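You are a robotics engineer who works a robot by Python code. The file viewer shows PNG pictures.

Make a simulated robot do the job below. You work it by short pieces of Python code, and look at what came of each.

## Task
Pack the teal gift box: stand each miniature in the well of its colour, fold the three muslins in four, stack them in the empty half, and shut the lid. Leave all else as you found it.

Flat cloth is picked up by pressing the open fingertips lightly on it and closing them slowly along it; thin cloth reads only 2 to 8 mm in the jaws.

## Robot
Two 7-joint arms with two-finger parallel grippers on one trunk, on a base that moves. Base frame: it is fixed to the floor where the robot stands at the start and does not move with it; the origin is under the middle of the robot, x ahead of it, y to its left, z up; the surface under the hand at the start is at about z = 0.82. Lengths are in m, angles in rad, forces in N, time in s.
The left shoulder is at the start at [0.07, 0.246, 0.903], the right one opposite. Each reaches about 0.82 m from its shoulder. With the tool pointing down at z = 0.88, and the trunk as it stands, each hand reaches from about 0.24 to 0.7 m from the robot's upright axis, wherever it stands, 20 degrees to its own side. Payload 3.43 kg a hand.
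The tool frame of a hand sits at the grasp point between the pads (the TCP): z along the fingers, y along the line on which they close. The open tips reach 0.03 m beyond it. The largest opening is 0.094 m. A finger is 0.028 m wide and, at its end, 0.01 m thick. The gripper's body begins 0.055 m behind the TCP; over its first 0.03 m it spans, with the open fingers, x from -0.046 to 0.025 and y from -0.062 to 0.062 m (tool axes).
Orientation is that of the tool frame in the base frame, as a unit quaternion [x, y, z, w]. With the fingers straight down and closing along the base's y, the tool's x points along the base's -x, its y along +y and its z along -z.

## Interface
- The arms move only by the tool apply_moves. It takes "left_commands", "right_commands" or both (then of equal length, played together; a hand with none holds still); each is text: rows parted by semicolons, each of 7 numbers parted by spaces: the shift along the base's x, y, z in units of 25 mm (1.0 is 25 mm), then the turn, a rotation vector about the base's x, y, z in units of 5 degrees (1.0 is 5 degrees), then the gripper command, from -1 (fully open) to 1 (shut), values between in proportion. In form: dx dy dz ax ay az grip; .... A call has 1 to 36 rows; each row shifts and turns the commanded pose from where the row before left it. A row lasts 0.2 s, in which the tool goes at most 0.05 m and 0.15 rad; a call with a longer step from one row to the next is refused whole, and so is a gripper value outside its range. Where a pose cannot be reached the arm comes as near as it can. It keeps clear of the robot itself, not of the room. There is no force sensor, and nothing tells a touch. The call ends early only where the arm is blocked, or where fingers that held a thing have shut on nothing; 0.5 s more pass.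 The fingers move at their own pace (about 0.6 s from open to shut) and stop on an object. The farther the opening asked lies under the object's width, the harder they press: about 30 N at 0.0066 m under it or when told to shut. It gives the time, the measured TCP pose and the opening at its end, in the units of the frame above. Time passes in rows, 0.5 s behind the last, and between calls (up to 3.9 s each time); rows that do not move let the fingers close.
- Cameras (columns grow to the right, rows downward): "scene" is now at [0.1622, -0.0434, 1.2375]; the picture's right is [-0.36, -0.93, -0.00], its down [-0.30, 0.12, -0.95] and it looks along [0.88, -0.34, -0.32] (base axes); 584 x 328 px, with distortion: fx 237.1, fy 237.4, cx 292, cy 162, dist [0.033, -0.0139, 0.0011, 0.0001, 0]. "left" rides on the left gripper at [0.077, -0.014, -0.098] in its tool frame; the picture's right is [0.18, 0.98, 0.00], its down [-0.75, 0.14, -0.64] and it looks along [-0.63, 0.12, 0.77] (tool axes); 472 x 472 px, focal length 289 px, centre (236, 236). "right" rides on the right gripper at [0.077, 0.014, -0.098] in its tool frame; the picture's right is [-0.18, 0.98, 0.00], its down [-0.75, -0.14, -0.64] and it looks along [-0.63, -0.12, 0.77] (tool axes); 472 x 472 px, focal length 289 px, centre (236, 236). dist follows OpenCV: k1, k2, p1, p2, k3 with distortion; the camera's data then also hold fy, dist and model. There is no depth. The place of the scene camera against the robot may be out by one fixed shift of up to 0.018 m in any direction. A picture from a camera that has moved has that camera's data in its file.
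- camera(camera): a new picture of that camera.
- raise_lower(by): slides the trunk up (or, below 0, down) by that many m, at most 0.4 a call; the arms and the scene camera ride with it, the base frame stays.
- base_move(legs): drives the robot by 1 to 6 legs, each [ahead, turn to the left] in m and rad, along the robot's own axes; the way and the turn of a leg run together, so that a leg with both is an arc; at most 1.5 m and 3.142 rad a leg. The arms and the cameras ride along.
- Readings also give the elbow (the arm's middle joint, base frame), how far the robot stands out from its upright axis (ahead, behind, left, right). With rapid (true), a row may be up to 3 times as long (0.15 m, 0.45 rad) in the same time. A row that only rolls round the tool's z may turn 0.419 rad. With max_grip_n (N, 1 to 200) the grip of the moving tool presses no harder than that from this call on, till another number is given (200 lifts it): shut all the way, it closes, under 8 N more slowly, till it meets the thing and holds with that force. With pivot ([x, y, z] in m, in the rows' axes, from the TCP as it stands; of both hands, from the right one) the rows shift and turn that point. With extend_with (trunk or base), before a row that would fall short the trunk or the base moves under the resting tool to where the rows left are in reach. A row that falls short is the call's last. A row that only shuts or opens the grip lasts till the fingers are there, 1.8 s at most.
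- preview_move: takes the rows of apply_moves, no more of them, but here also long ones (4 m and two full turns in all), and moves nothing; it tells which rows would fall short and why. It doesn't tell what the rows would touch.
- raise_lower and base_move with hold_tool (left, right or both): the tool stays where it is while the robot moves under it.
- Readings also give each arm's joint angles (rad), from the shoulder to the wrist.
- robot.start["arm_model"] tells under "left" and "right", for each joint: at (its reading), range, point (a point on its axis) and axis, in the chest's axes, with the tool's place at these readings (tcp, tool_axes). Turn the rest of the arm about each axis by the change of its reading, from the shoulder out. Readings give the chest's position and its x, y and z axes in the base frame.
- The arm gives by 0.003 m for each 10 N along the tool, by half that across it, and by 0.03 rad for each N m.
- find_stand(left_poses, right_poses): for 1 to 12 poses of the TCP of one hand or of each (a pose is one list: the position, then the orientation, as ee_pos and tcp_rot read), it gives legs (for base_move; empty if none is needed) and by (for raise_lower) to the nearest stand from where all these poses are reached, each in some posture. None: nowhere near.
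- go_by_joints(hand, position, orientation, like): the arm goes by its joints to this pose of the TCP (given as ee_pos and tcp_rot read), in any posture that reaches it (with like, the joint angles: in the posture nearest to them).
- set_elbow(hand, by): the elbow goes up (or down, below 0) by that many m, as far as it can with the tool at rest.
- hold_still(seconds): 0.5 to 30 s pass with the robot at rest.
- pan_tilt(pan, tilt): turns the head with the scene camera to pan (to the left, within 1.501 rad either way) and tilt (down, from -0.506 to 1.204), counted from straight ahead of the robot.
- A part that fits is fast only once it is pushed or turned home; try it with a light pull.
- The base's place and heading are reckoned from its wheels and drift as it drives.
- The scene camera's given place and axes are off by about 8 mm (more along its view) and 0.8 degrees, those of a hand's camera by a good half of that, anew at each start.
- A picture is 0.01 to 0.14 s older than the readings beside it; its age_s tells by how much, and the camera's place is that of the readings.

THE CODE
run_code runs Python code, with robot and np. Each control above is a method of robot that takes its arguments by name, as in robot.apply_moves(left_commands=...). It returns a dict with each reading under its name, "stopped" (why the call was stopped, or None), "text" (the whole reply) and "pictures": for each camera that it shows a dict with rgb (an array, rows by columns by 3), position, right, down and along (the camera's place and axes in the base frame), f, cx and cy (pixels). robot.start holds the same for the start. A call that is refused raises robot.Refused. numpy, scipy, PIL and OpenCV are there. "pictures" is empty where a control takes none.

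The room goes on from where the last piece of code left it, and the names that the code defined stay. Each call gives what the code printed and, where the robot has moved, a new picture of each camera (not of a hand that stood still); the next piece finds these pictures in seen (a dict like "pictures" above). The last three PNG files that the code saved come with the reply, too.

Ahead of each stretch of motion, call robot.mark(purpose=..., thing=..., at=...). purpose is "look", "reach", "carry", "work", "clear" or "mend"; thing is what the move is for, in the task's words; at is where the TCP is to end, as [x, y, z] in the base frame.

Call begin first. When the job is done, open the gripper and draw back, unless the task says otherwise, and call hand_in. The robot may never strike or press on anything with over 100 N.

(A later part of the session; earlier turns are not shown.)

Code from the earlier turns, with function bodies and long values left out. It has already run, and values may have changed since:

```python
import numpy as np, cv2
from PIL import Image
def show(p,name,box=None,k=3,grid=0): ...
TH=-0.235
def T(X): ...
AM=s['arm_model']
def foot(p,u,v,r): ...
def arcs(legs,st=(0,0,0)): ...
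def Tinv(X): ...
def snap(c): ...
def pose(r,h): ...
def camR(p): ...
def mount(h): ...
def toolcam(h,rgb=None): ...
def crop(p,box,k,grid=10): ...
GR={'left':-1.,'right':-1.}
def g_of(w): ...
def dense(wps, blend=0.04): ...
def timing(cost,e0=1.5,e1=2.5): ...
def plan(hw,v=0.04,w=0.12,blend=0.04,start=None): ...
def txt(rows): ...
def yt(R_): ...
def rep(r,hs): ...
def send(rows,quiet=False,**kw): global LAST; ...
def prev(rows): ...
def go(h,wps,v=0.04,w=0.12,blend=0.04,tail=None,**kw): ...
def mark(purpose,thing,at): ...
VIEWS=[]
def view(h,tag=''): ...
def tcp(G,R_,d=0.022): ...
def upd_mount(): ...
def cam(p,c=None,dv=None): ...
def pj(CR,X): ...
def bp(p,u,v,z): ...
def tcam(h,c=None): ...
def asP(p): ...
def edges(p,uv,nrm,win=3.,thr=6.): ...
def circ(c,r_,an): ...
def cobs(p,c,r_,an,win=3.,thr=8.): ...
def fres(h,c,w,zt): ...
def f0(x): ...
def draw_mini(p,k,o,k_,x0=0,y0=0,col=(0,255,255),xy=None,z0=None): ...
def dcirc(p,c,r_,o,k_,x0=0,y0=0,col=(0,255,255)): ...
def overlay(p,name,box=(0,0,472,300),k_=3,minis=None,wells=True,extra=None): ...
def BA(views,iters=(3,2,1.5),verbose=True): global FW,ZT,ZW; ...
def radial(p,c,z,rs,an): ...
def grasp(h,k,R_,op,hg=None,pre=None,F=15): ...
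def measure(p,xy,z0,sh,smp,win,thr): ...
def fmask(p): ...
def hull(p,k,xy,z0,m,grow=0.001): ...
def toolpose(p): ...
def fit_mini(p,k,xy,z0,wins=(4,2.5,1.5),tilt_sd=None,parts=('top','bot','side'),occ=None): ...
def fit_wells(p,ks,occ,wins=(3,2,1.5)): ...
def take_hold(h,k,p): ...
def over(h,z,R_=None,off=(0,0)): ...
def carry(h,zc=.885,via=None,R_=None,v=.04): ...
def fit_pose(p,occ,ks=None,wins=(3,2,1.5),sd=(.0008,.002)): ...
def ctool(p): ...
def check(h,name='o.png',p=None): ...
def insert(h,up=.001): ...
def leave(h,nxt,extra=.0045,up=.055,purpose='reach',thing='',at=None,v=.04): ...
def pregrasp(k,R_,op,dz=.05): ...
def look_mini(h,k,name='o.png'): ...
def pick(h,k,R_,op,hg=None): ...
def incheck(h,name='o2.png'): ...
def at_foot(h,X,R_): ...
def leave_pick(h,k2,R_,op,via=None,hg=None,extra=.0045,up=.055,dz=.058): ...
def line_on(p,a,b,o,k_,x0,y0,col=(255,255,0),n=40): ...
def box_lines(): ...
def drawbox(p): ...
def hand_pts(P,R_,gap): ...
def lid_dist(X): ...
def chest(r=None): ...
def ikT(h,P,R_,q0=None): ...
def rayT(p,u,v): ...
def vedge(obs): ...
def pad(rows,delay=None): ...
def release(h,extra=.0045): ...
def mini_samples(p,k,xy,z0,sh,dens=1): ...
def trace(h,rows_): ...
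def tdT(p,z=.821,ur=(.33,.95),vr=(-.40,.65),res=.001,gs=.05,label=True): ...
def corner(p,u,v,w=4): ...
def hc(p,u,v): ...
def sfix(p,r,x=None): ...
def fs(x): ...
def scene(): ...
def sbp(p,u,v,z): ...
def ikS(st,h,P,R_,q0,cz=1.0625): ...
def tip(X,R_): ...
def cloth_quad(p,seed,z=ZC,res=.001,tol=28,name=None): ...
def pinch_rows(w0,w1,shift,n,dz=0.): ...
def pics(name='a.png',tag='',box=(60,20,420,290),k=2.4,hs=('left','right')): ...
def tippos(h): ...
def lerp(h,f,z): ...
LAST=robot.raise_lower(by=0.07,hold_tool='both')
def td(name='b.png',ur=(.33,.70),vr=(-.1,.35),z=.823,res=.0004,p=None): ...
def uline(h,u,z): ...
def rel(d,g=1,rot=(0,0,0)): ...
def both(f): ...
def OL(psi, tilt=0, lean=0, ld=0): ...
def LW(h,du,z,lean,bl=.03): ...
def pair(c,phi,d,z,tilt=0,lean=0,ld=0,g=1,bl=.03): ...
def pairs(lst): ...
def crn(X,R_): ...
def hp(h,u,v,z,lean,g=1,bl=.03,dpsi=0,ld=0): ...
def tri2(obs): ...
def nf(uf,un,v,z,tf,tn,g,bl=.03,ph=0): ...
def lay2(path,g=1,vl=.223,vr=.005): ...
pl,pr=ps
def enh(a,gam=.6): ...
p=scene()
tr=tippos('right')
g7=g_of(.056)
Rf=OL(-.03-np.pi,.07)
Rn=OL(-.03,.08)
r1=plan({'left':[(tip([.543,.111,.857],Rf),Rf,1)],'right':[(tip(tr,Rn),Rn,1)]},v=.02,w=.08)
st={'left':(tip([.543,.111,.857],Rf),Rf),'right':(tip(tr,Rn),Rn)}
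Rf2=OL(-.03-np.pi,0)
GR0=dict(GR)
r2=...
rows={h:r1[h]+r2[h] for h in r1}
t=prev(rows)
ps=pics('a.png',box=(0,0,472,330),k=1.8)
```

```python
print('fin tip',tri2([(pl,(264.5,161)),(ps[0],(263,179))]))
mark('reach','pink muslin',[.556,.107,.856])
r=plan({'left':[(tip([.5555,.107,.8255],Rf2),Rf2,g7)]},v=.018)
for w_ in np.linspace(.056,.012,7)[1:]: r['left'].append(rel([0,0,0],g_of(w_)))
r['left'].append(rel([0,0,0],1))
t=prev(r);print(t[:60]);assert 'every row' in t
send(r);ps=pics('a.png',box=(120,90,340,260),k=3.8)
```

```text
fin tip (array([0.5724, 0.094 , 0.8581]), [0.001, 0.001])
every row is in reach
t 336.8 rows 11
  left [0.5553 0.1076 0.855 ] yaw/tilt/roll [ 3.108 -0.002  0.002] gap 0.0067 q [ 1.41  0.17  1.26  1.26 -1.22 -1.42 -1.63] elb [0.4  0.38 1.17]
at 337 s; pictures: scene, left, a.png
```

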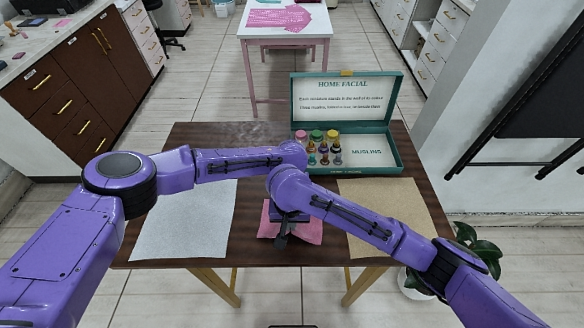

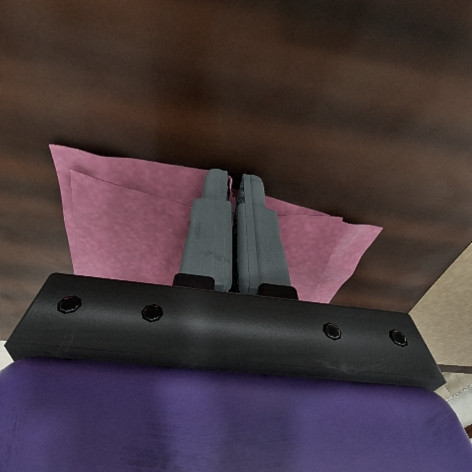

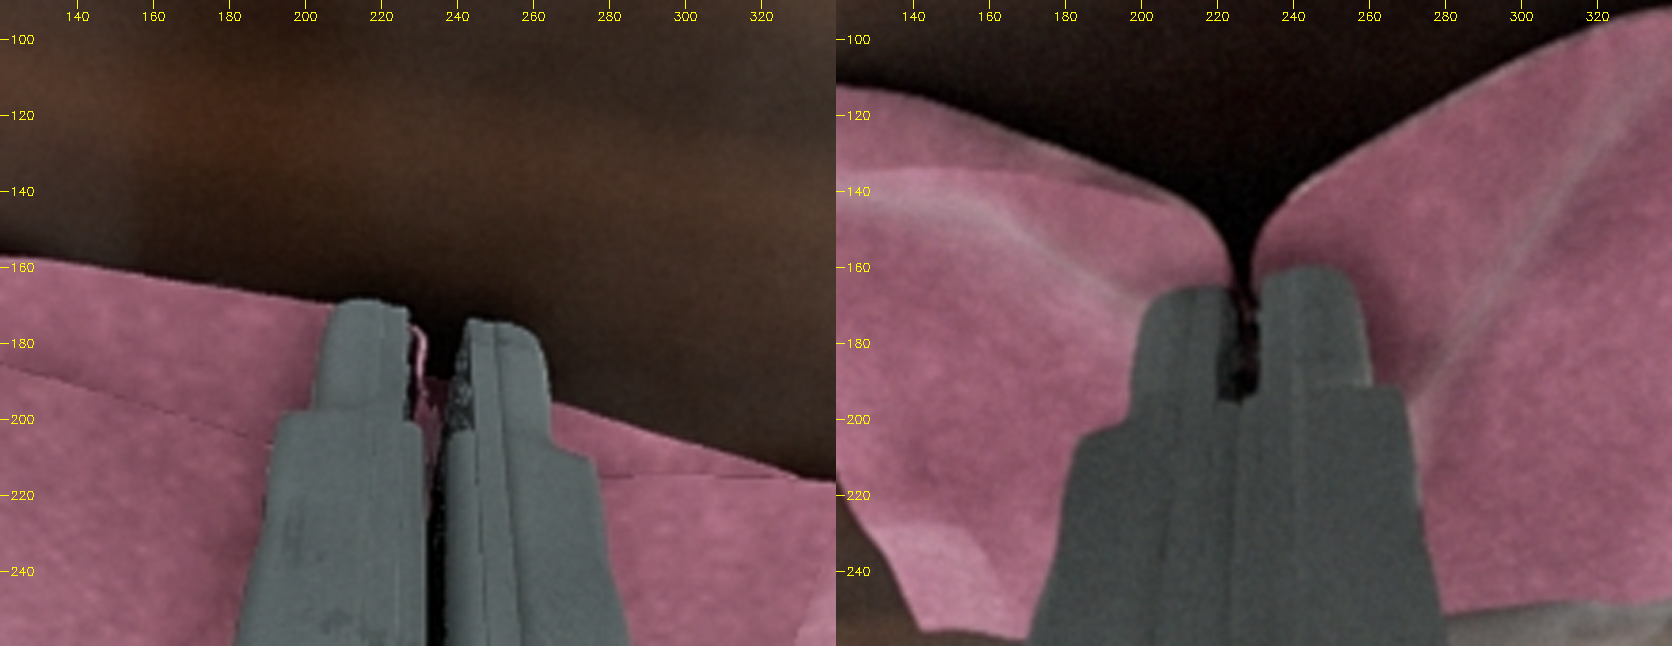

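```python
a=np.mean([view('left')['rgb'].astype(float) for _ in range(6)],0).astype(np.uint8)
Image.fromarray(enh(crop(a,(205,160,265,280),10,10),.5)).save('a.png')
Image.fromarray(enh(tdT(ps[0],.824,(.48,.60),(0,.23),.0002),.8)).save('b.png')
```

```text
at 337 s; pictures: a.png, b.png
```

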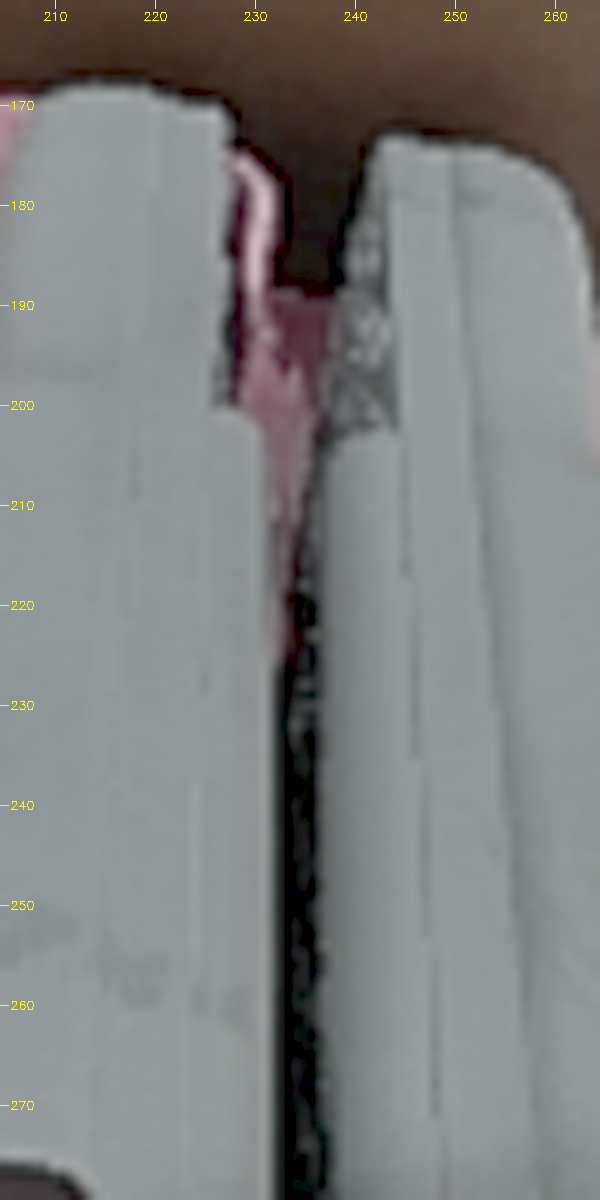

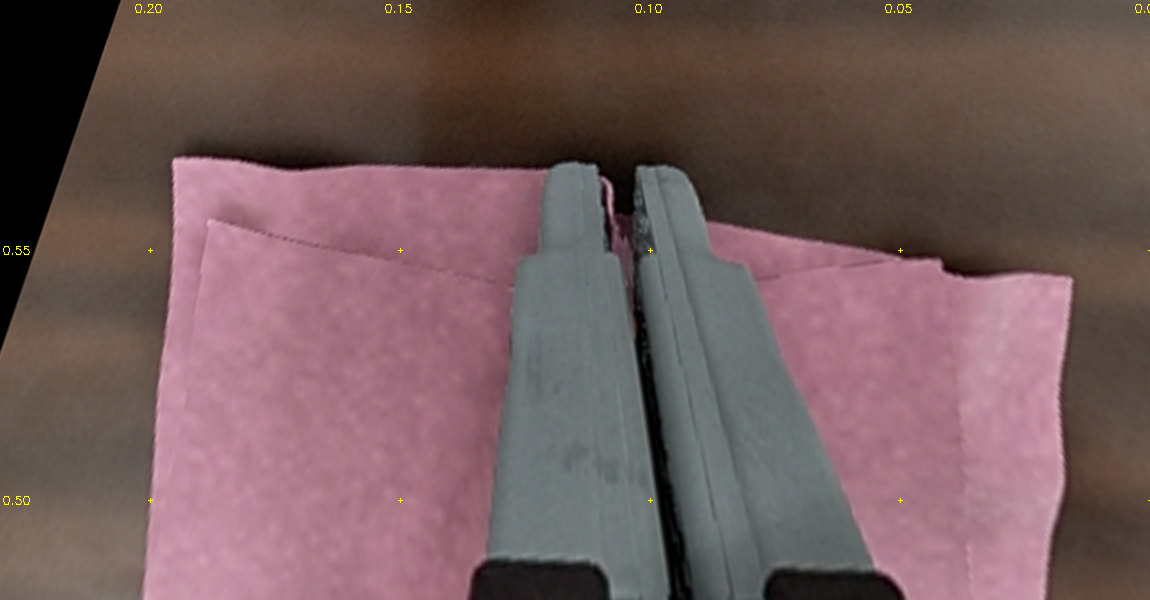

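```python
mark('work','pink muslin',[.556,.107,.88])
r=plan({'left':[(pose(LAST,'left')[0]+[.002,.001,.026],None,1)]},v=.02)
send(r);ps=pics('a.png',box=(0,60,472,330),k=1.8)
a=np.mean([view('left')['rgb'].astype(float) for _ in range(3)],0).astype(np.uint8)
Image.fromarray(enh(crop(a,(170,130,300,240),8,10),.7)).save('b.png')
```

```text
t 338.1 rows 4
  left [0.5574 0.1083 0.8811] yaw/tilt/roll [ 3.108 -0.002  0.002] gap 0.0067 q [ 1.44  0.19  1.29  1.31 -1.19 -1.48 -1.6 ] elb [0.4  0.38 1.18]
at 338 s; pictures: scene, left, a.png, b.png
```

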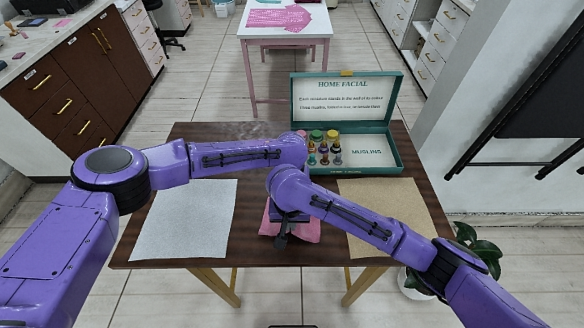

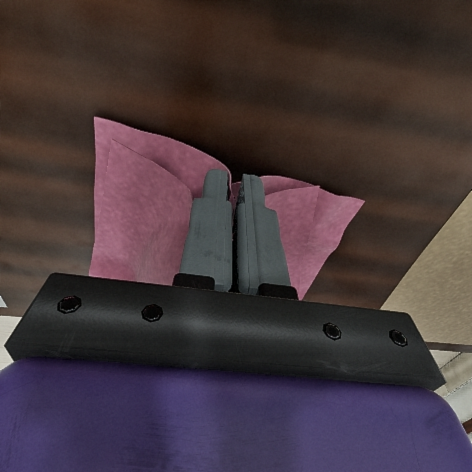

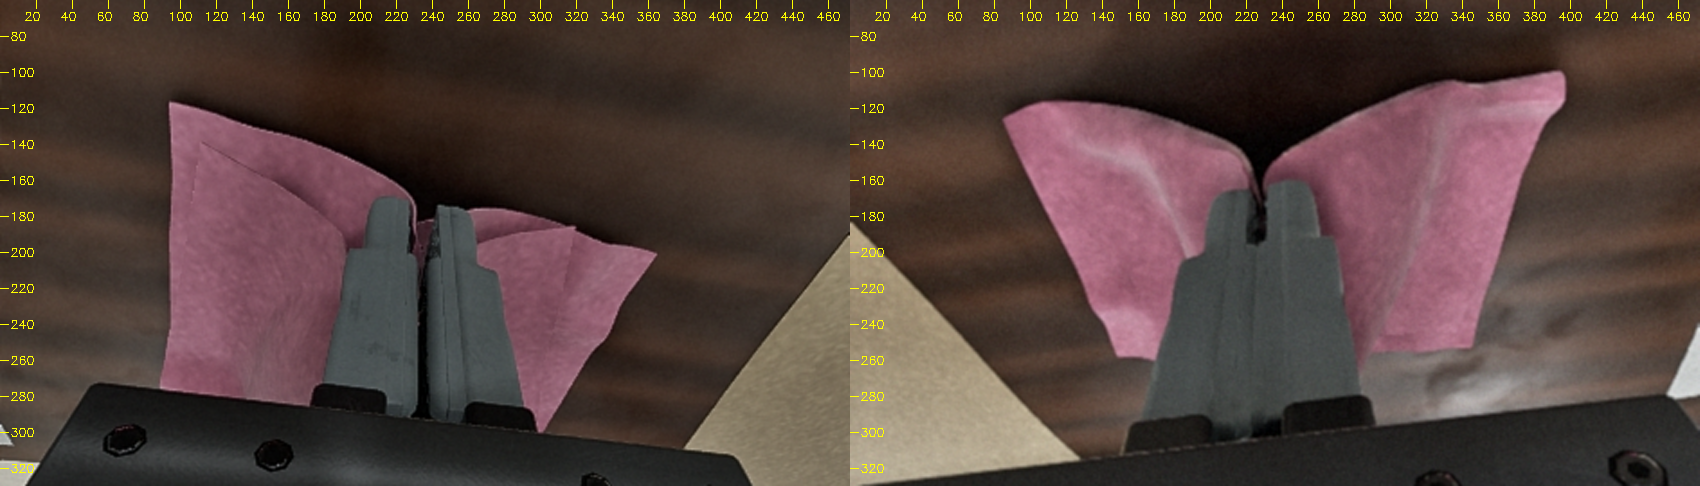

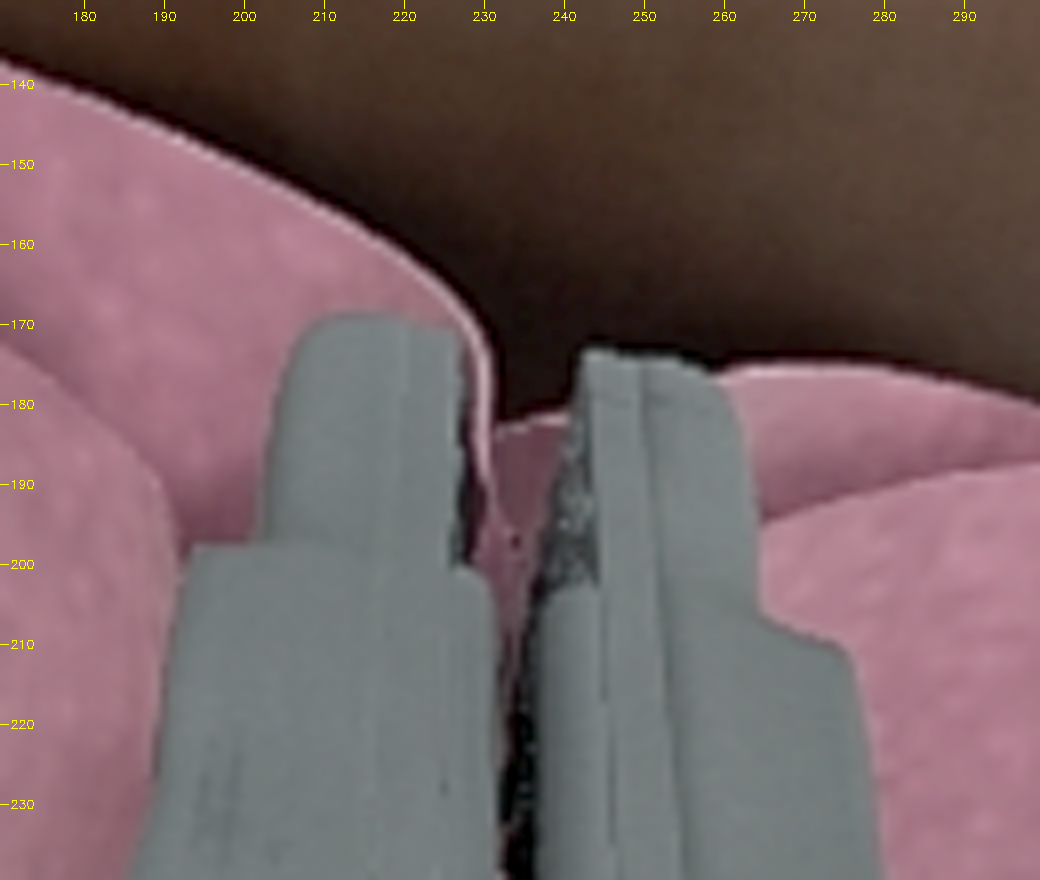

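```python
def chain(st,h,poses,q0,cz):
    o=[]
    for P,R_ in poses:
        q0,e,pts=ikS(st,h,P,R_,q0,cz);o.append((q0,e,pts))
    return o
def boxposes(vc=-.17,d=.105):
    return [pair((u,vc),np.pi/2,d,z,0,l,0) for u,z,l in[(.60,1.0,.3),(.75,1.0,.35),(.835,.97,.35),(.825,.93,.38),(.78,.9,.48),(.745,.86,.55),(.725,.833,.6),(.70,.87,.55)]]
print([AM[h]['range'] for h in AM])
for st in[(.15,.10,-.3),(.17,.08,-.4),(.19,.10,-.45),(.13,.05,-.3),(.10,0,-.2)]:
  for cz in(1.22,1.14):
    out=[]
    for h in('left','right'):
        c=chain(st,h,[x[h][:2] for x in boxposes()],LAST[h+'_joint angles']+np.array([0,0,0,0,0,0,1.5 if h=='left' else -1.5]),cz)
        out.append('%s err %.4f minq4 %.2f q6 %.2f..%.2f'%(h[0],max(x[1] for x in c),min(x[0][3] for x in c),min(x[0][5] for x in c),max(x[0][5] for x in c)))
    print(st,cz,out,'leg',round(np.hypot(.375-st[0],-.148-st[1]),3),round(np.hypot(.385-st[0],.396-st[1]),3))
```

```text
[[[-1.15192, 2.96706], [-0.40143, 2.56563], [-2.56563, 2.56563], [0.03491, 2.51327], [-2.86234, 2.86234], [-2.86234, 2.86234], [-3.00197, 3.00197]], [[-1.15192, 2.96706], [-0.40143, 2.56563], [-2.56563, 2.56563], [0.03491, 2.51327], [-2.86234, 2.86234], [-2.86234, 2.86234], [-3.00197, 3.00197]]]
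(0.15, 0.1, -0.3) 1.22 ['l err 0.0099 minq4 0.19 q6 -1.61..-1.24', 'r err 0.0000 minq4 0.47 q6 -2.35..-1.23'] leg 0.335 0.378
(0.15, 0.1, -0.3) 1.14 ['l err 0.0094 minq4 0.19 q6 -1.71..-1.26', 'r err 0.0000 minq4 0.48 q6 -2.54..-1.42'] leg 0.335 0.378
(0.17, 0.08, -0.4) 1.22 ['l err 0.0000 minq4 0.91 q6 -1.59..-1.33', 'r err 0.0000 minq4 0.36 q6 -2.38..-1.24'] leg 0.307 0.382
(0.17, 0.08, -0.4) 1.14 ['l err 0.0000 minq4 0.92 q6 -1.67..-1.40', 'r err 0.0000 minq4 0.38 q6 -2.55..-1.43'] leg 0.307 0.382
(0.19, 0.1, -0.45) 1.22 ['l err 0.0000 minq4 1.02 q6 -1.59..-1.36', 'r err 0.0000 minq4 0.50 q6 -2.39..-1.25'] leg 0.309 0.354
(0.19, 0.1, -0.45) 1.14 ['l err 0.0000 minq4 1.03 q6 -1.67..-1.43', 'r err 0.0000 minq4 0.51 q6 -2.56..-1.44'] leg 0.309 0.354
(0.13, 0.05, -0.3) 1.22 ['l err 0.0000 minq4 0.41 q6 -1.60..-1.24', 'r err 0.1097 minq4 0.05 q6 -2.37..-1.08'] leg 0.315 0.43
(0.13, 0.05, -0.3) 1.14 ['l err 0.0000 minq4 0.42 q6 -1.69..-1.31', 'r err 0.1205 minq4 0.05 q6 -2.55..-1.37'] leg 0.315 0.43
(0.1, 0, -0.2) 1.22 ['l err 0.0130 minq4 0.19 q6 -1.59..-1.16', 'r err 0.1058 minq4 0.05 q6 -2.38..-1.07'] leg 0.312 0.488
(0.1, 0, -0.2) 1.14 ['l err 0.0125 minq4 0.19 q6 -1.69..-1.26', 'r err 0.1166 minq4 0.05 q6 -2.54..-1.35'] leg 0.312 0.488
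at 338 s; pictures: none, as the robot has not moved
```

```python
cands=[(i,v) for i,v in enumerate(VIEWS) if abs(v['pose'][0][0]-.458)<.003 and abs(v['pose'][0][2]-.8955)<.002 and abs(abs(v['pose'][0][1]-.114)-.085)<.003]
print([(i,v['hand']) for i,v in cands])
ims=[]
for i,v in cands[-2:]:
    im=cv2.resize(enh(v['rgb'],.55),None,fx=2,fy=2,interpolation=cv2.INTER_CUBIC);C=cam(v)
    for z,rr,col in[(.80,.15,(255,0,0)),(.80,.2,(0,255,0)),(.3,.27,(0,255,255)),(.3,.1,(255,255,0)),(.5,.1,(255,0,255))]:
        an=np.linspace(0,6.28,80);X=np.c_[.045+rr*np.cos(an),.115+rr*np.sin(an),np.full(80,z)];uv=pj(C,X);dep=(X-C[0])@C[1][:,2]
        for a_,d_ in zip(uv,dep):
            if d_>.02 and abs(a_).max()<2000: cv2.circle(im,(int(a_[0]*2),int(a_[1]*2)),2,col,-1)
    ims.append(im[:600])
Image.fromarray(np.hstack(ims)).save('a.png')
print({k:(v if not isinstance(v,(dict,np.ndarray)) else '...') for k,v in robot.start.items() if k not in('text',)})
print(robot.start['text'][:1500])
```

```text
[(108, 'left'), (109, 'right')]
{'stopped': None, 't': 0.0, 'left_ee_pos': [0.4632, 0.0759, 1.131], 'left_tcp_rot': [0.001, 1.0, 0.0, 0.0], 'left_finger_gap': 0.0941, 'left_joint angles': [2.754, -0.061, 0.586, 0.792, 0.906, -2.625, 1.581], 'left_elbow': [0.202, 0.212, 1.16], 'right_ee_pos': [0.3839, -0.33, 1.0804], 'right_tcp_rot': [-0.001, 1.0, 0.001, 0.0], 'right_finger_gap': 0.0941, 'right_joint angles': [2.96, 0.885, 0.841, 1.538, 0.463, -2.838, 1.801], 'right_elbow': [0.126, -0.456, 1.096], 'trunk travel left (down, up)': [-0.483, 0.357], 'robot x, y, heading': [-0.0006, -0.0007, 0.002], 'stands out': [0.51, 0.27, 0.31, 0.53], 'chest position': [0.0001, -0.0001, 0.9026], 'chest axes': [[1.0, 0.0, -0.0001], [0.0, 1.0, 0.0001], [0.0001, -0.0001, 1.0]], 'head pan, tilt': [-0.368, 0.33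], 'pictures': '...', 'arm_model': '...'}
t: 0.0
left_ee_pos: [0.4632, 0.0759, 1.131]
left_tcp_rot: [0.001, 1.0, 0.0, 0.0]
left_finger_gap: 0.0941
left_joint angles: [2.754, -0.061, 0.586, 0.792, 0.906, -2.625, 1.581]
left_elbow: [0.202, 0.212, 1.16]
right_ee_pos: [0.3839, -0.33, 1.0804]
right_tcp_rot: [-0.001, 1.0, 0.001, 0.0]
right_finger_gap: 0.0941
right_joint angles: [2.96, 0.885, 0.841, 1.538, 0.463, -2.838, 1.801]
right_elbow: [0.126, -0.456, 1.096]
trunk travel left (down, up): [-0.483, 0.357]
robot x, y, heading: [-0.0006, -0.0007, 0.002]
stands out: [0.51, 0.27, 0.31, 0.53]
chest position: [0.0001, -0.0001, 0.9026]
chest axes: [[1.0, 0.0, -0.0001], [0.0, 1.0, 0.0001], [0.0001, -0.0001, 1.0]]
head pan, tilt: [-0.368, 0.33]
at 338 s; pictures: a.png
```

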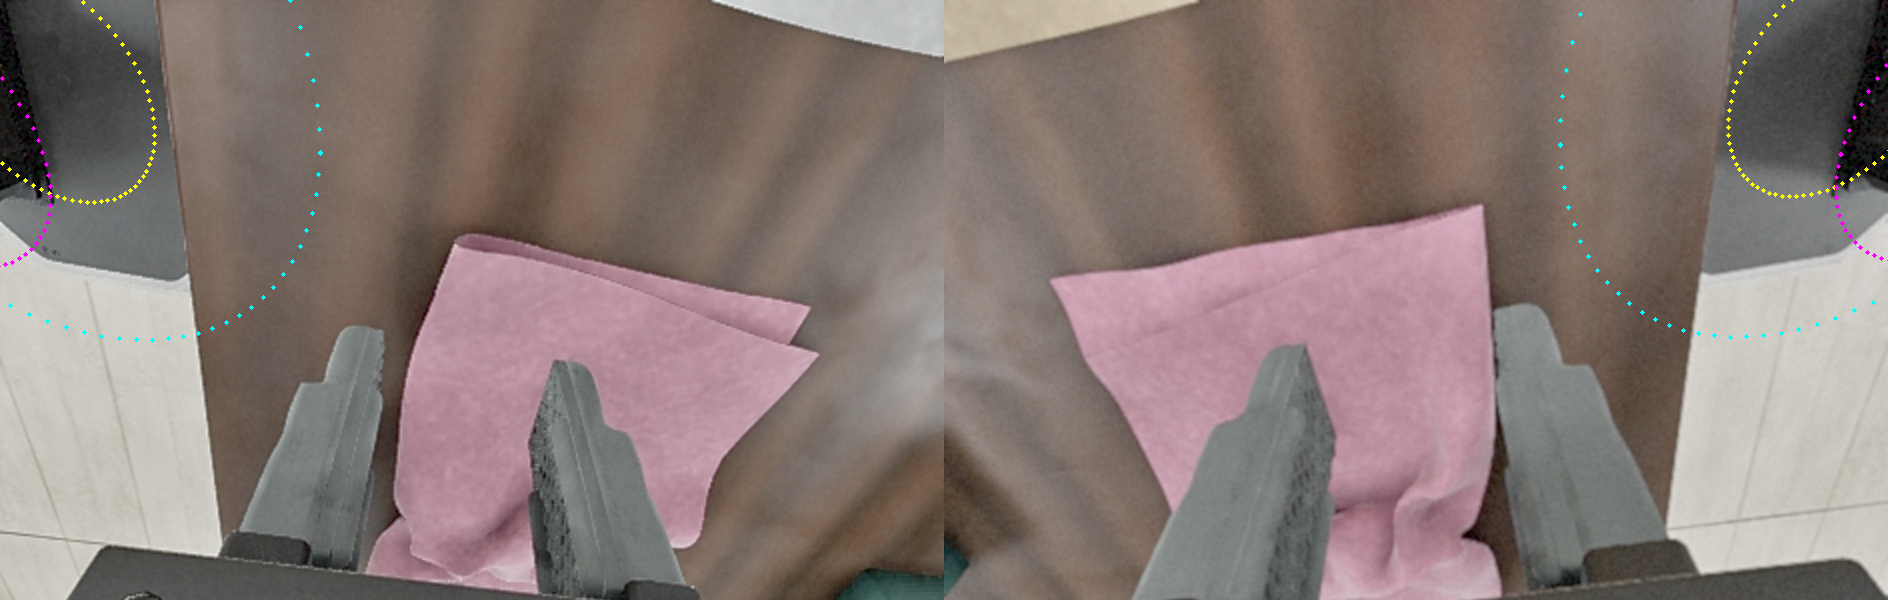

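```python
mark('work','pink muslin',[.505,.11,1.02])
def pr2(c,phi,d,zl,zr,tilt=0,lean=0,ld=0,g=1,bl=.03):
    return {'left':pair(c,phi,d,zl,tilt,lean,ld,g,bl)['left'],'right':pair(c,phi,d,zr,tilt,lean,ld,g,bl)['right']}
w=[pr2((.506,.111),-.03,.103,.90,.912,.03),pr2((.506,.111),0,.104,.962,.974,.03),pr2((.505,.111),.8,.104,.985,.997,.03,.1,0),pr2((.505,.111),np.pi/2,.104,.988,1.0,.03,.2,0)]
r=plan(pairs(w),v=.028,w=.13);t=prev(r);print(len(r['left']),t[:300]);assert 'every row' in t
send(r);ps=pics('a.png',box=(0,0,472,330),k=1.8);p=scene();show(p,'c.png',(230,150,354,240),9,10)
```

```text
18 every row is in reach
t 342.3 rows 18
  left [0.499  0.1635 1.0174] yaw/tilt/roll [-1.57   0.036  0.197] gap 0.0064 q [ 2.    0.48  1.08  1.96 -1.14 -1.31  0.22] elb [0.36 0.47 1.32]
  right [0.4986 0.0588 1.0296] yaw/tilt/roll [ 1.565  0.033 -0.206] gap 0.0032 q [ 1.05  0.48  2.07  1.97 -1.24 -2.36  0.56] elb [ 0.35 -0.24  1.1 ]
at 342 s; pictures: scene, right, left, a.png, c.png
```

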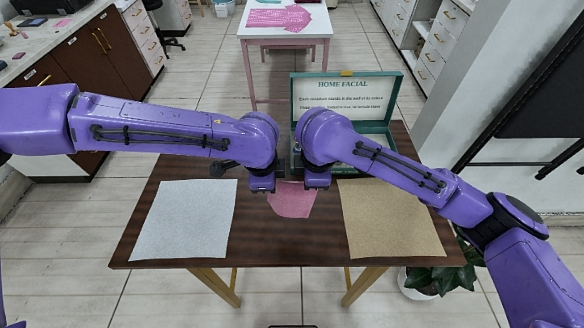

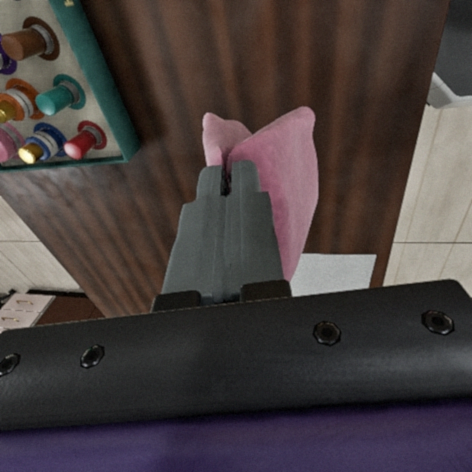

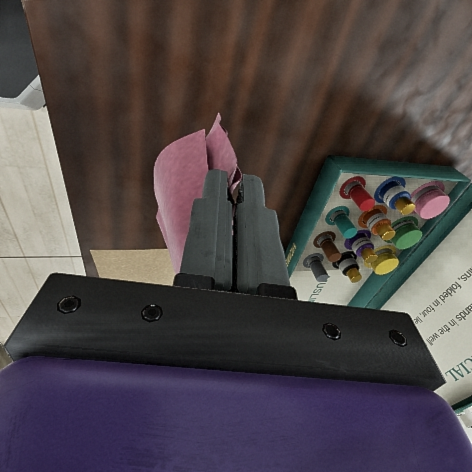

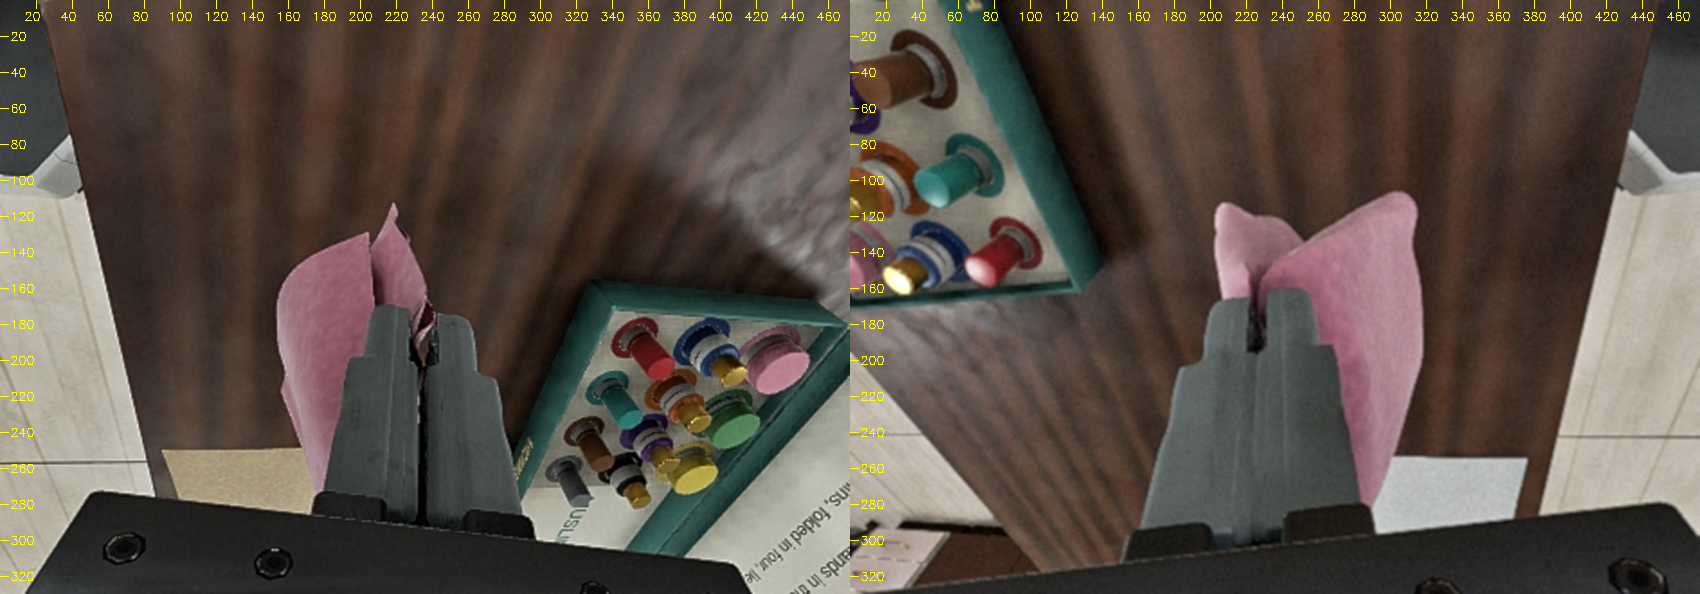

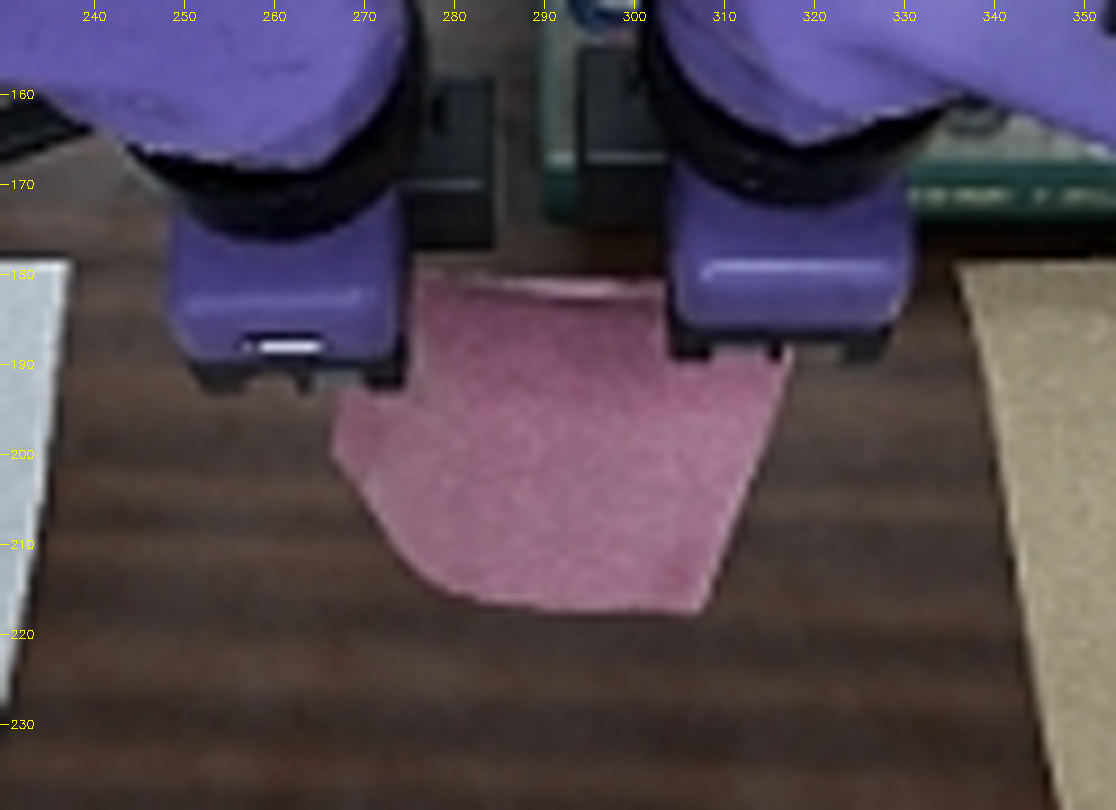

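```python
pl,pr=ps
print(tippos('left'),tippos('right'))
print('near R',tri2([(pr,(311,110)),(p,(307,217))]))
print('near L',tri2([(pl,(205,129)),(p,(266,199))]))
print('near L2',tri2([(pl,(160,152)),(p,(279,215))]))
for z in(.88,.9,.92): print(z,'far R',bp(pr,207,113,z),'far L',bp(pl,218,113,z))
Image.fromarray(enh(np.hstack([crop(pl,(140,100,280,240),6,10),crop(pr,(185,95,325,235),6,10)]),.8)).save('a.png')
```

```text
[0.5048 0.1624 0.988 ] [0.5047 0.0597 1.0002]
near R (array([0.4695, 0.0661, 0.896 ]), [0.0, 0.0])
near L (array([0.4962, 0.1755, 0.944 ]), [0.0022, 0.0022])
near L2 (array([0.4696, 0.1414, 0.9087]), [0.0003, 0.0003])
0.88 far R [0.5524 0.0644 0.88  ] far L [0.5138 0.1644 0.88  ]
0.9 far R [0.545  0.0577 0.9   ] far L [0.5097 0.1715 0.9   ]
0.92 far R [0.5375 0.051  0.92  ] far L [0.5057 0.1786 0.92  ]
at 342 s; pictures: a.png
```

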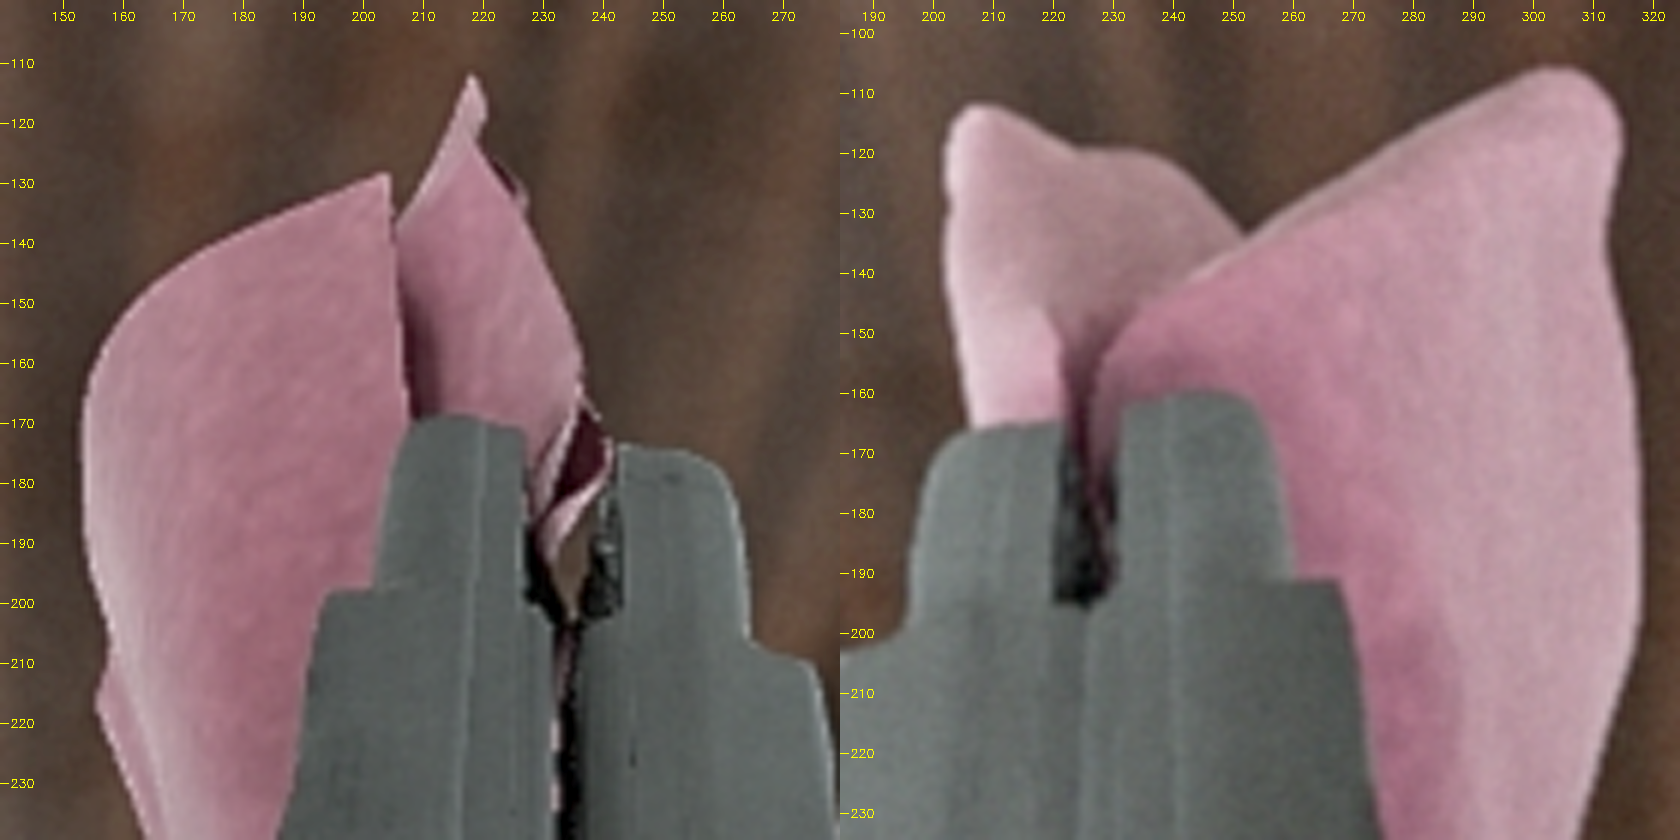

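```python
mark('carry','pink muslin',[.595,-.095,1.02])
LAST=robot.base_move(legs=[[.09,0],[.047,-.44]])
print(LAST['stopped'],LAST['robot x, y, heading'],T(np.r_[LAST['robot x, y, heading'][:2],0]),LAST['robot x, y, heading'][2]-TH,tippos('left'),tippos('right'),LAST['left_finger_gap'],LAST['right_finger_gap'])
ps=[view('left'),view('right')];p=scene()
Image.fromarray(np.hstack([crop(p_,(0,0,472,330),1.8,20) for p_ in ps])).save('a.png');show(p,'c.png',(120,40,464,280),4,20)
```

```text
None [0.1919, 0.0593, -0.673] [0.1728 0.1024 0.    ] -0.43800000000000006 [ 0.6179 -0.045   0.9882] [ 0.5745 -0.1385  1.0007] 0.0064 0.0032
at 346 s; pictures: scene, right, left, a.png, c.png
```

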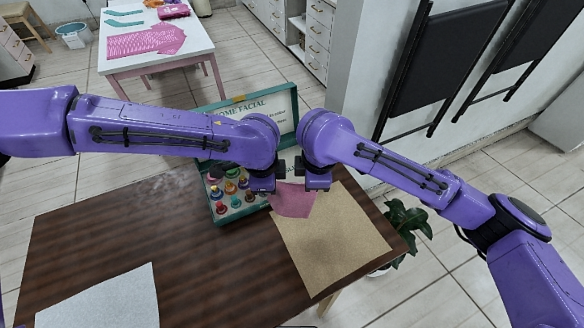

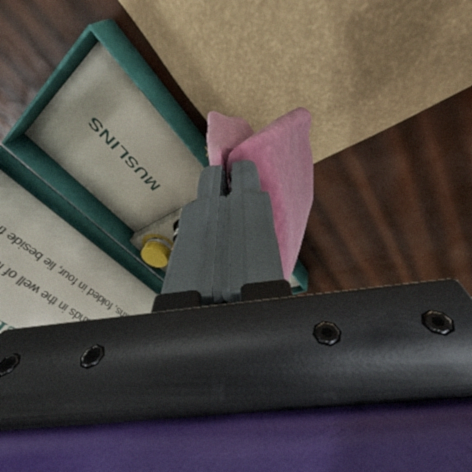

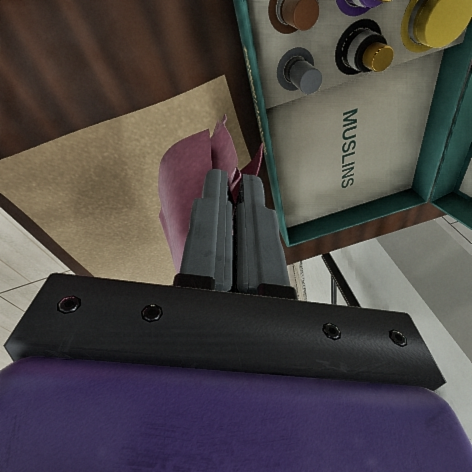

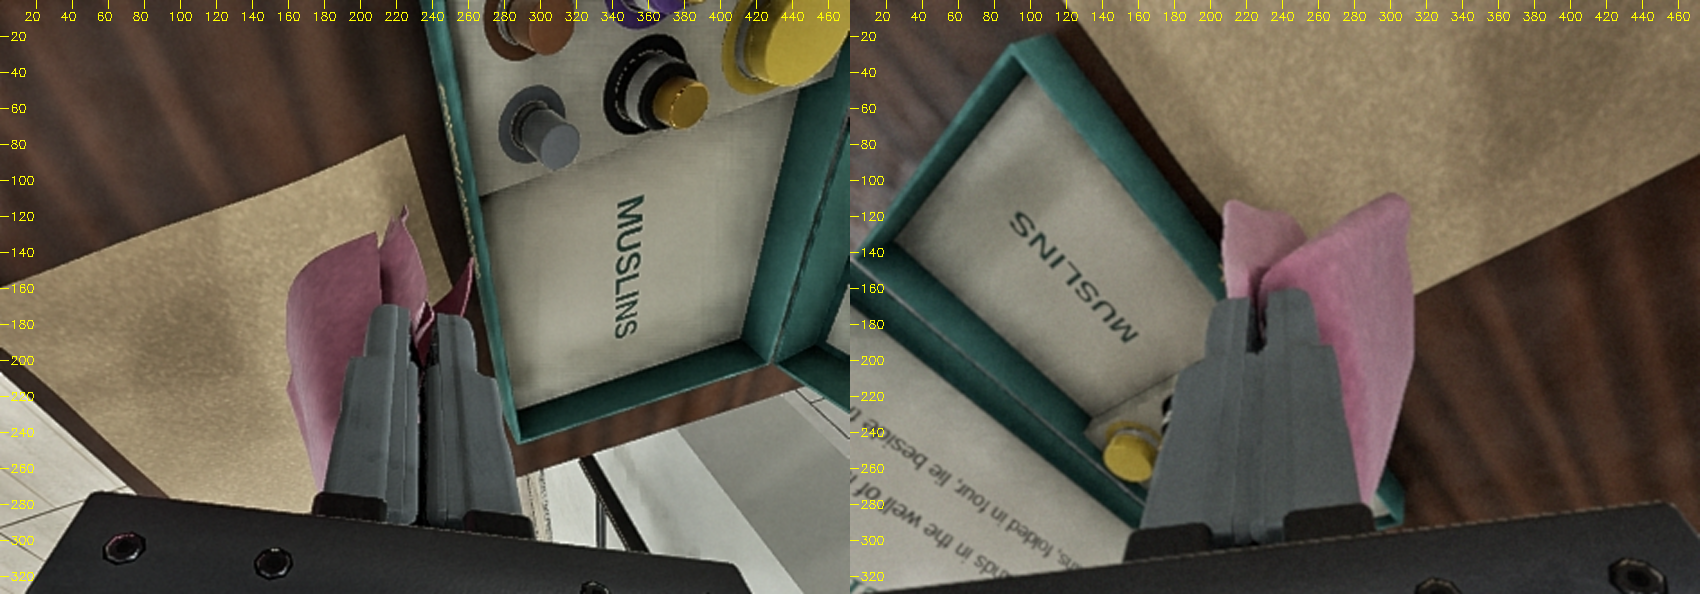

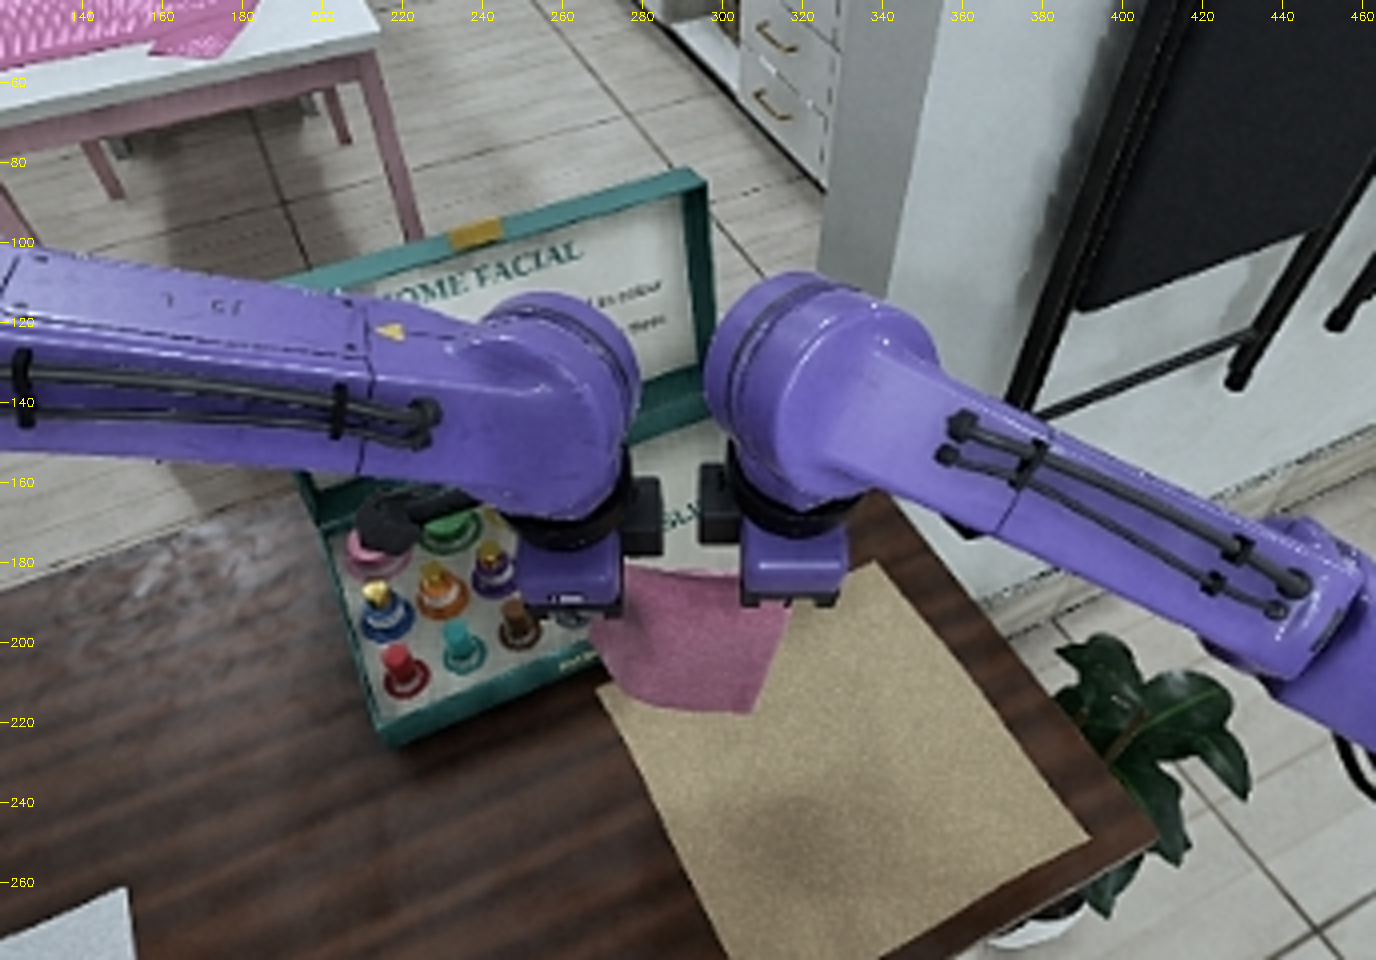

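```python
pl,pr=ps
overlay(pl,'a.png',(200,0,472,280),4,minis=[],wells=True,extra=drawbox(pl))
overlay(pr,'b.png',(0,0,320,300),3.6,minis=[],wells=False,extra=drawbox(pr))
print('L cam: front right top',bp(pl,288,246,.8527),'back right top',bp(pl,430,201,.8527),'tan FL',bp(pl,224,75,.8225))
print('R cam: front right top',bp(pr,89,24,.8527))
print('scene tan',[sbp(p,*uv,.8225)[:2] for uv in[(338,179.5),(391.5,248.5),(268,211.5)]], 'white',sbp(p,150.5,261,.8225))
```

```text
L cam: front right top [ 0.6701 -0.2623  0.8527] back right top [ 0.8711 -0.2609  0.8527] tan FL [ 0.644  -0.0396  0.8225]
R cam: front right top [ 0.672  -0.258   0.8527]
scene tan [array([ 0.6546, -0.2971]), array([ 0.3942, -0.3051]), array([ 0.6449, -0.0374])] white [0.6454 0.3005 0.8225]
at 346 s; pictures: a.png, b.png
```

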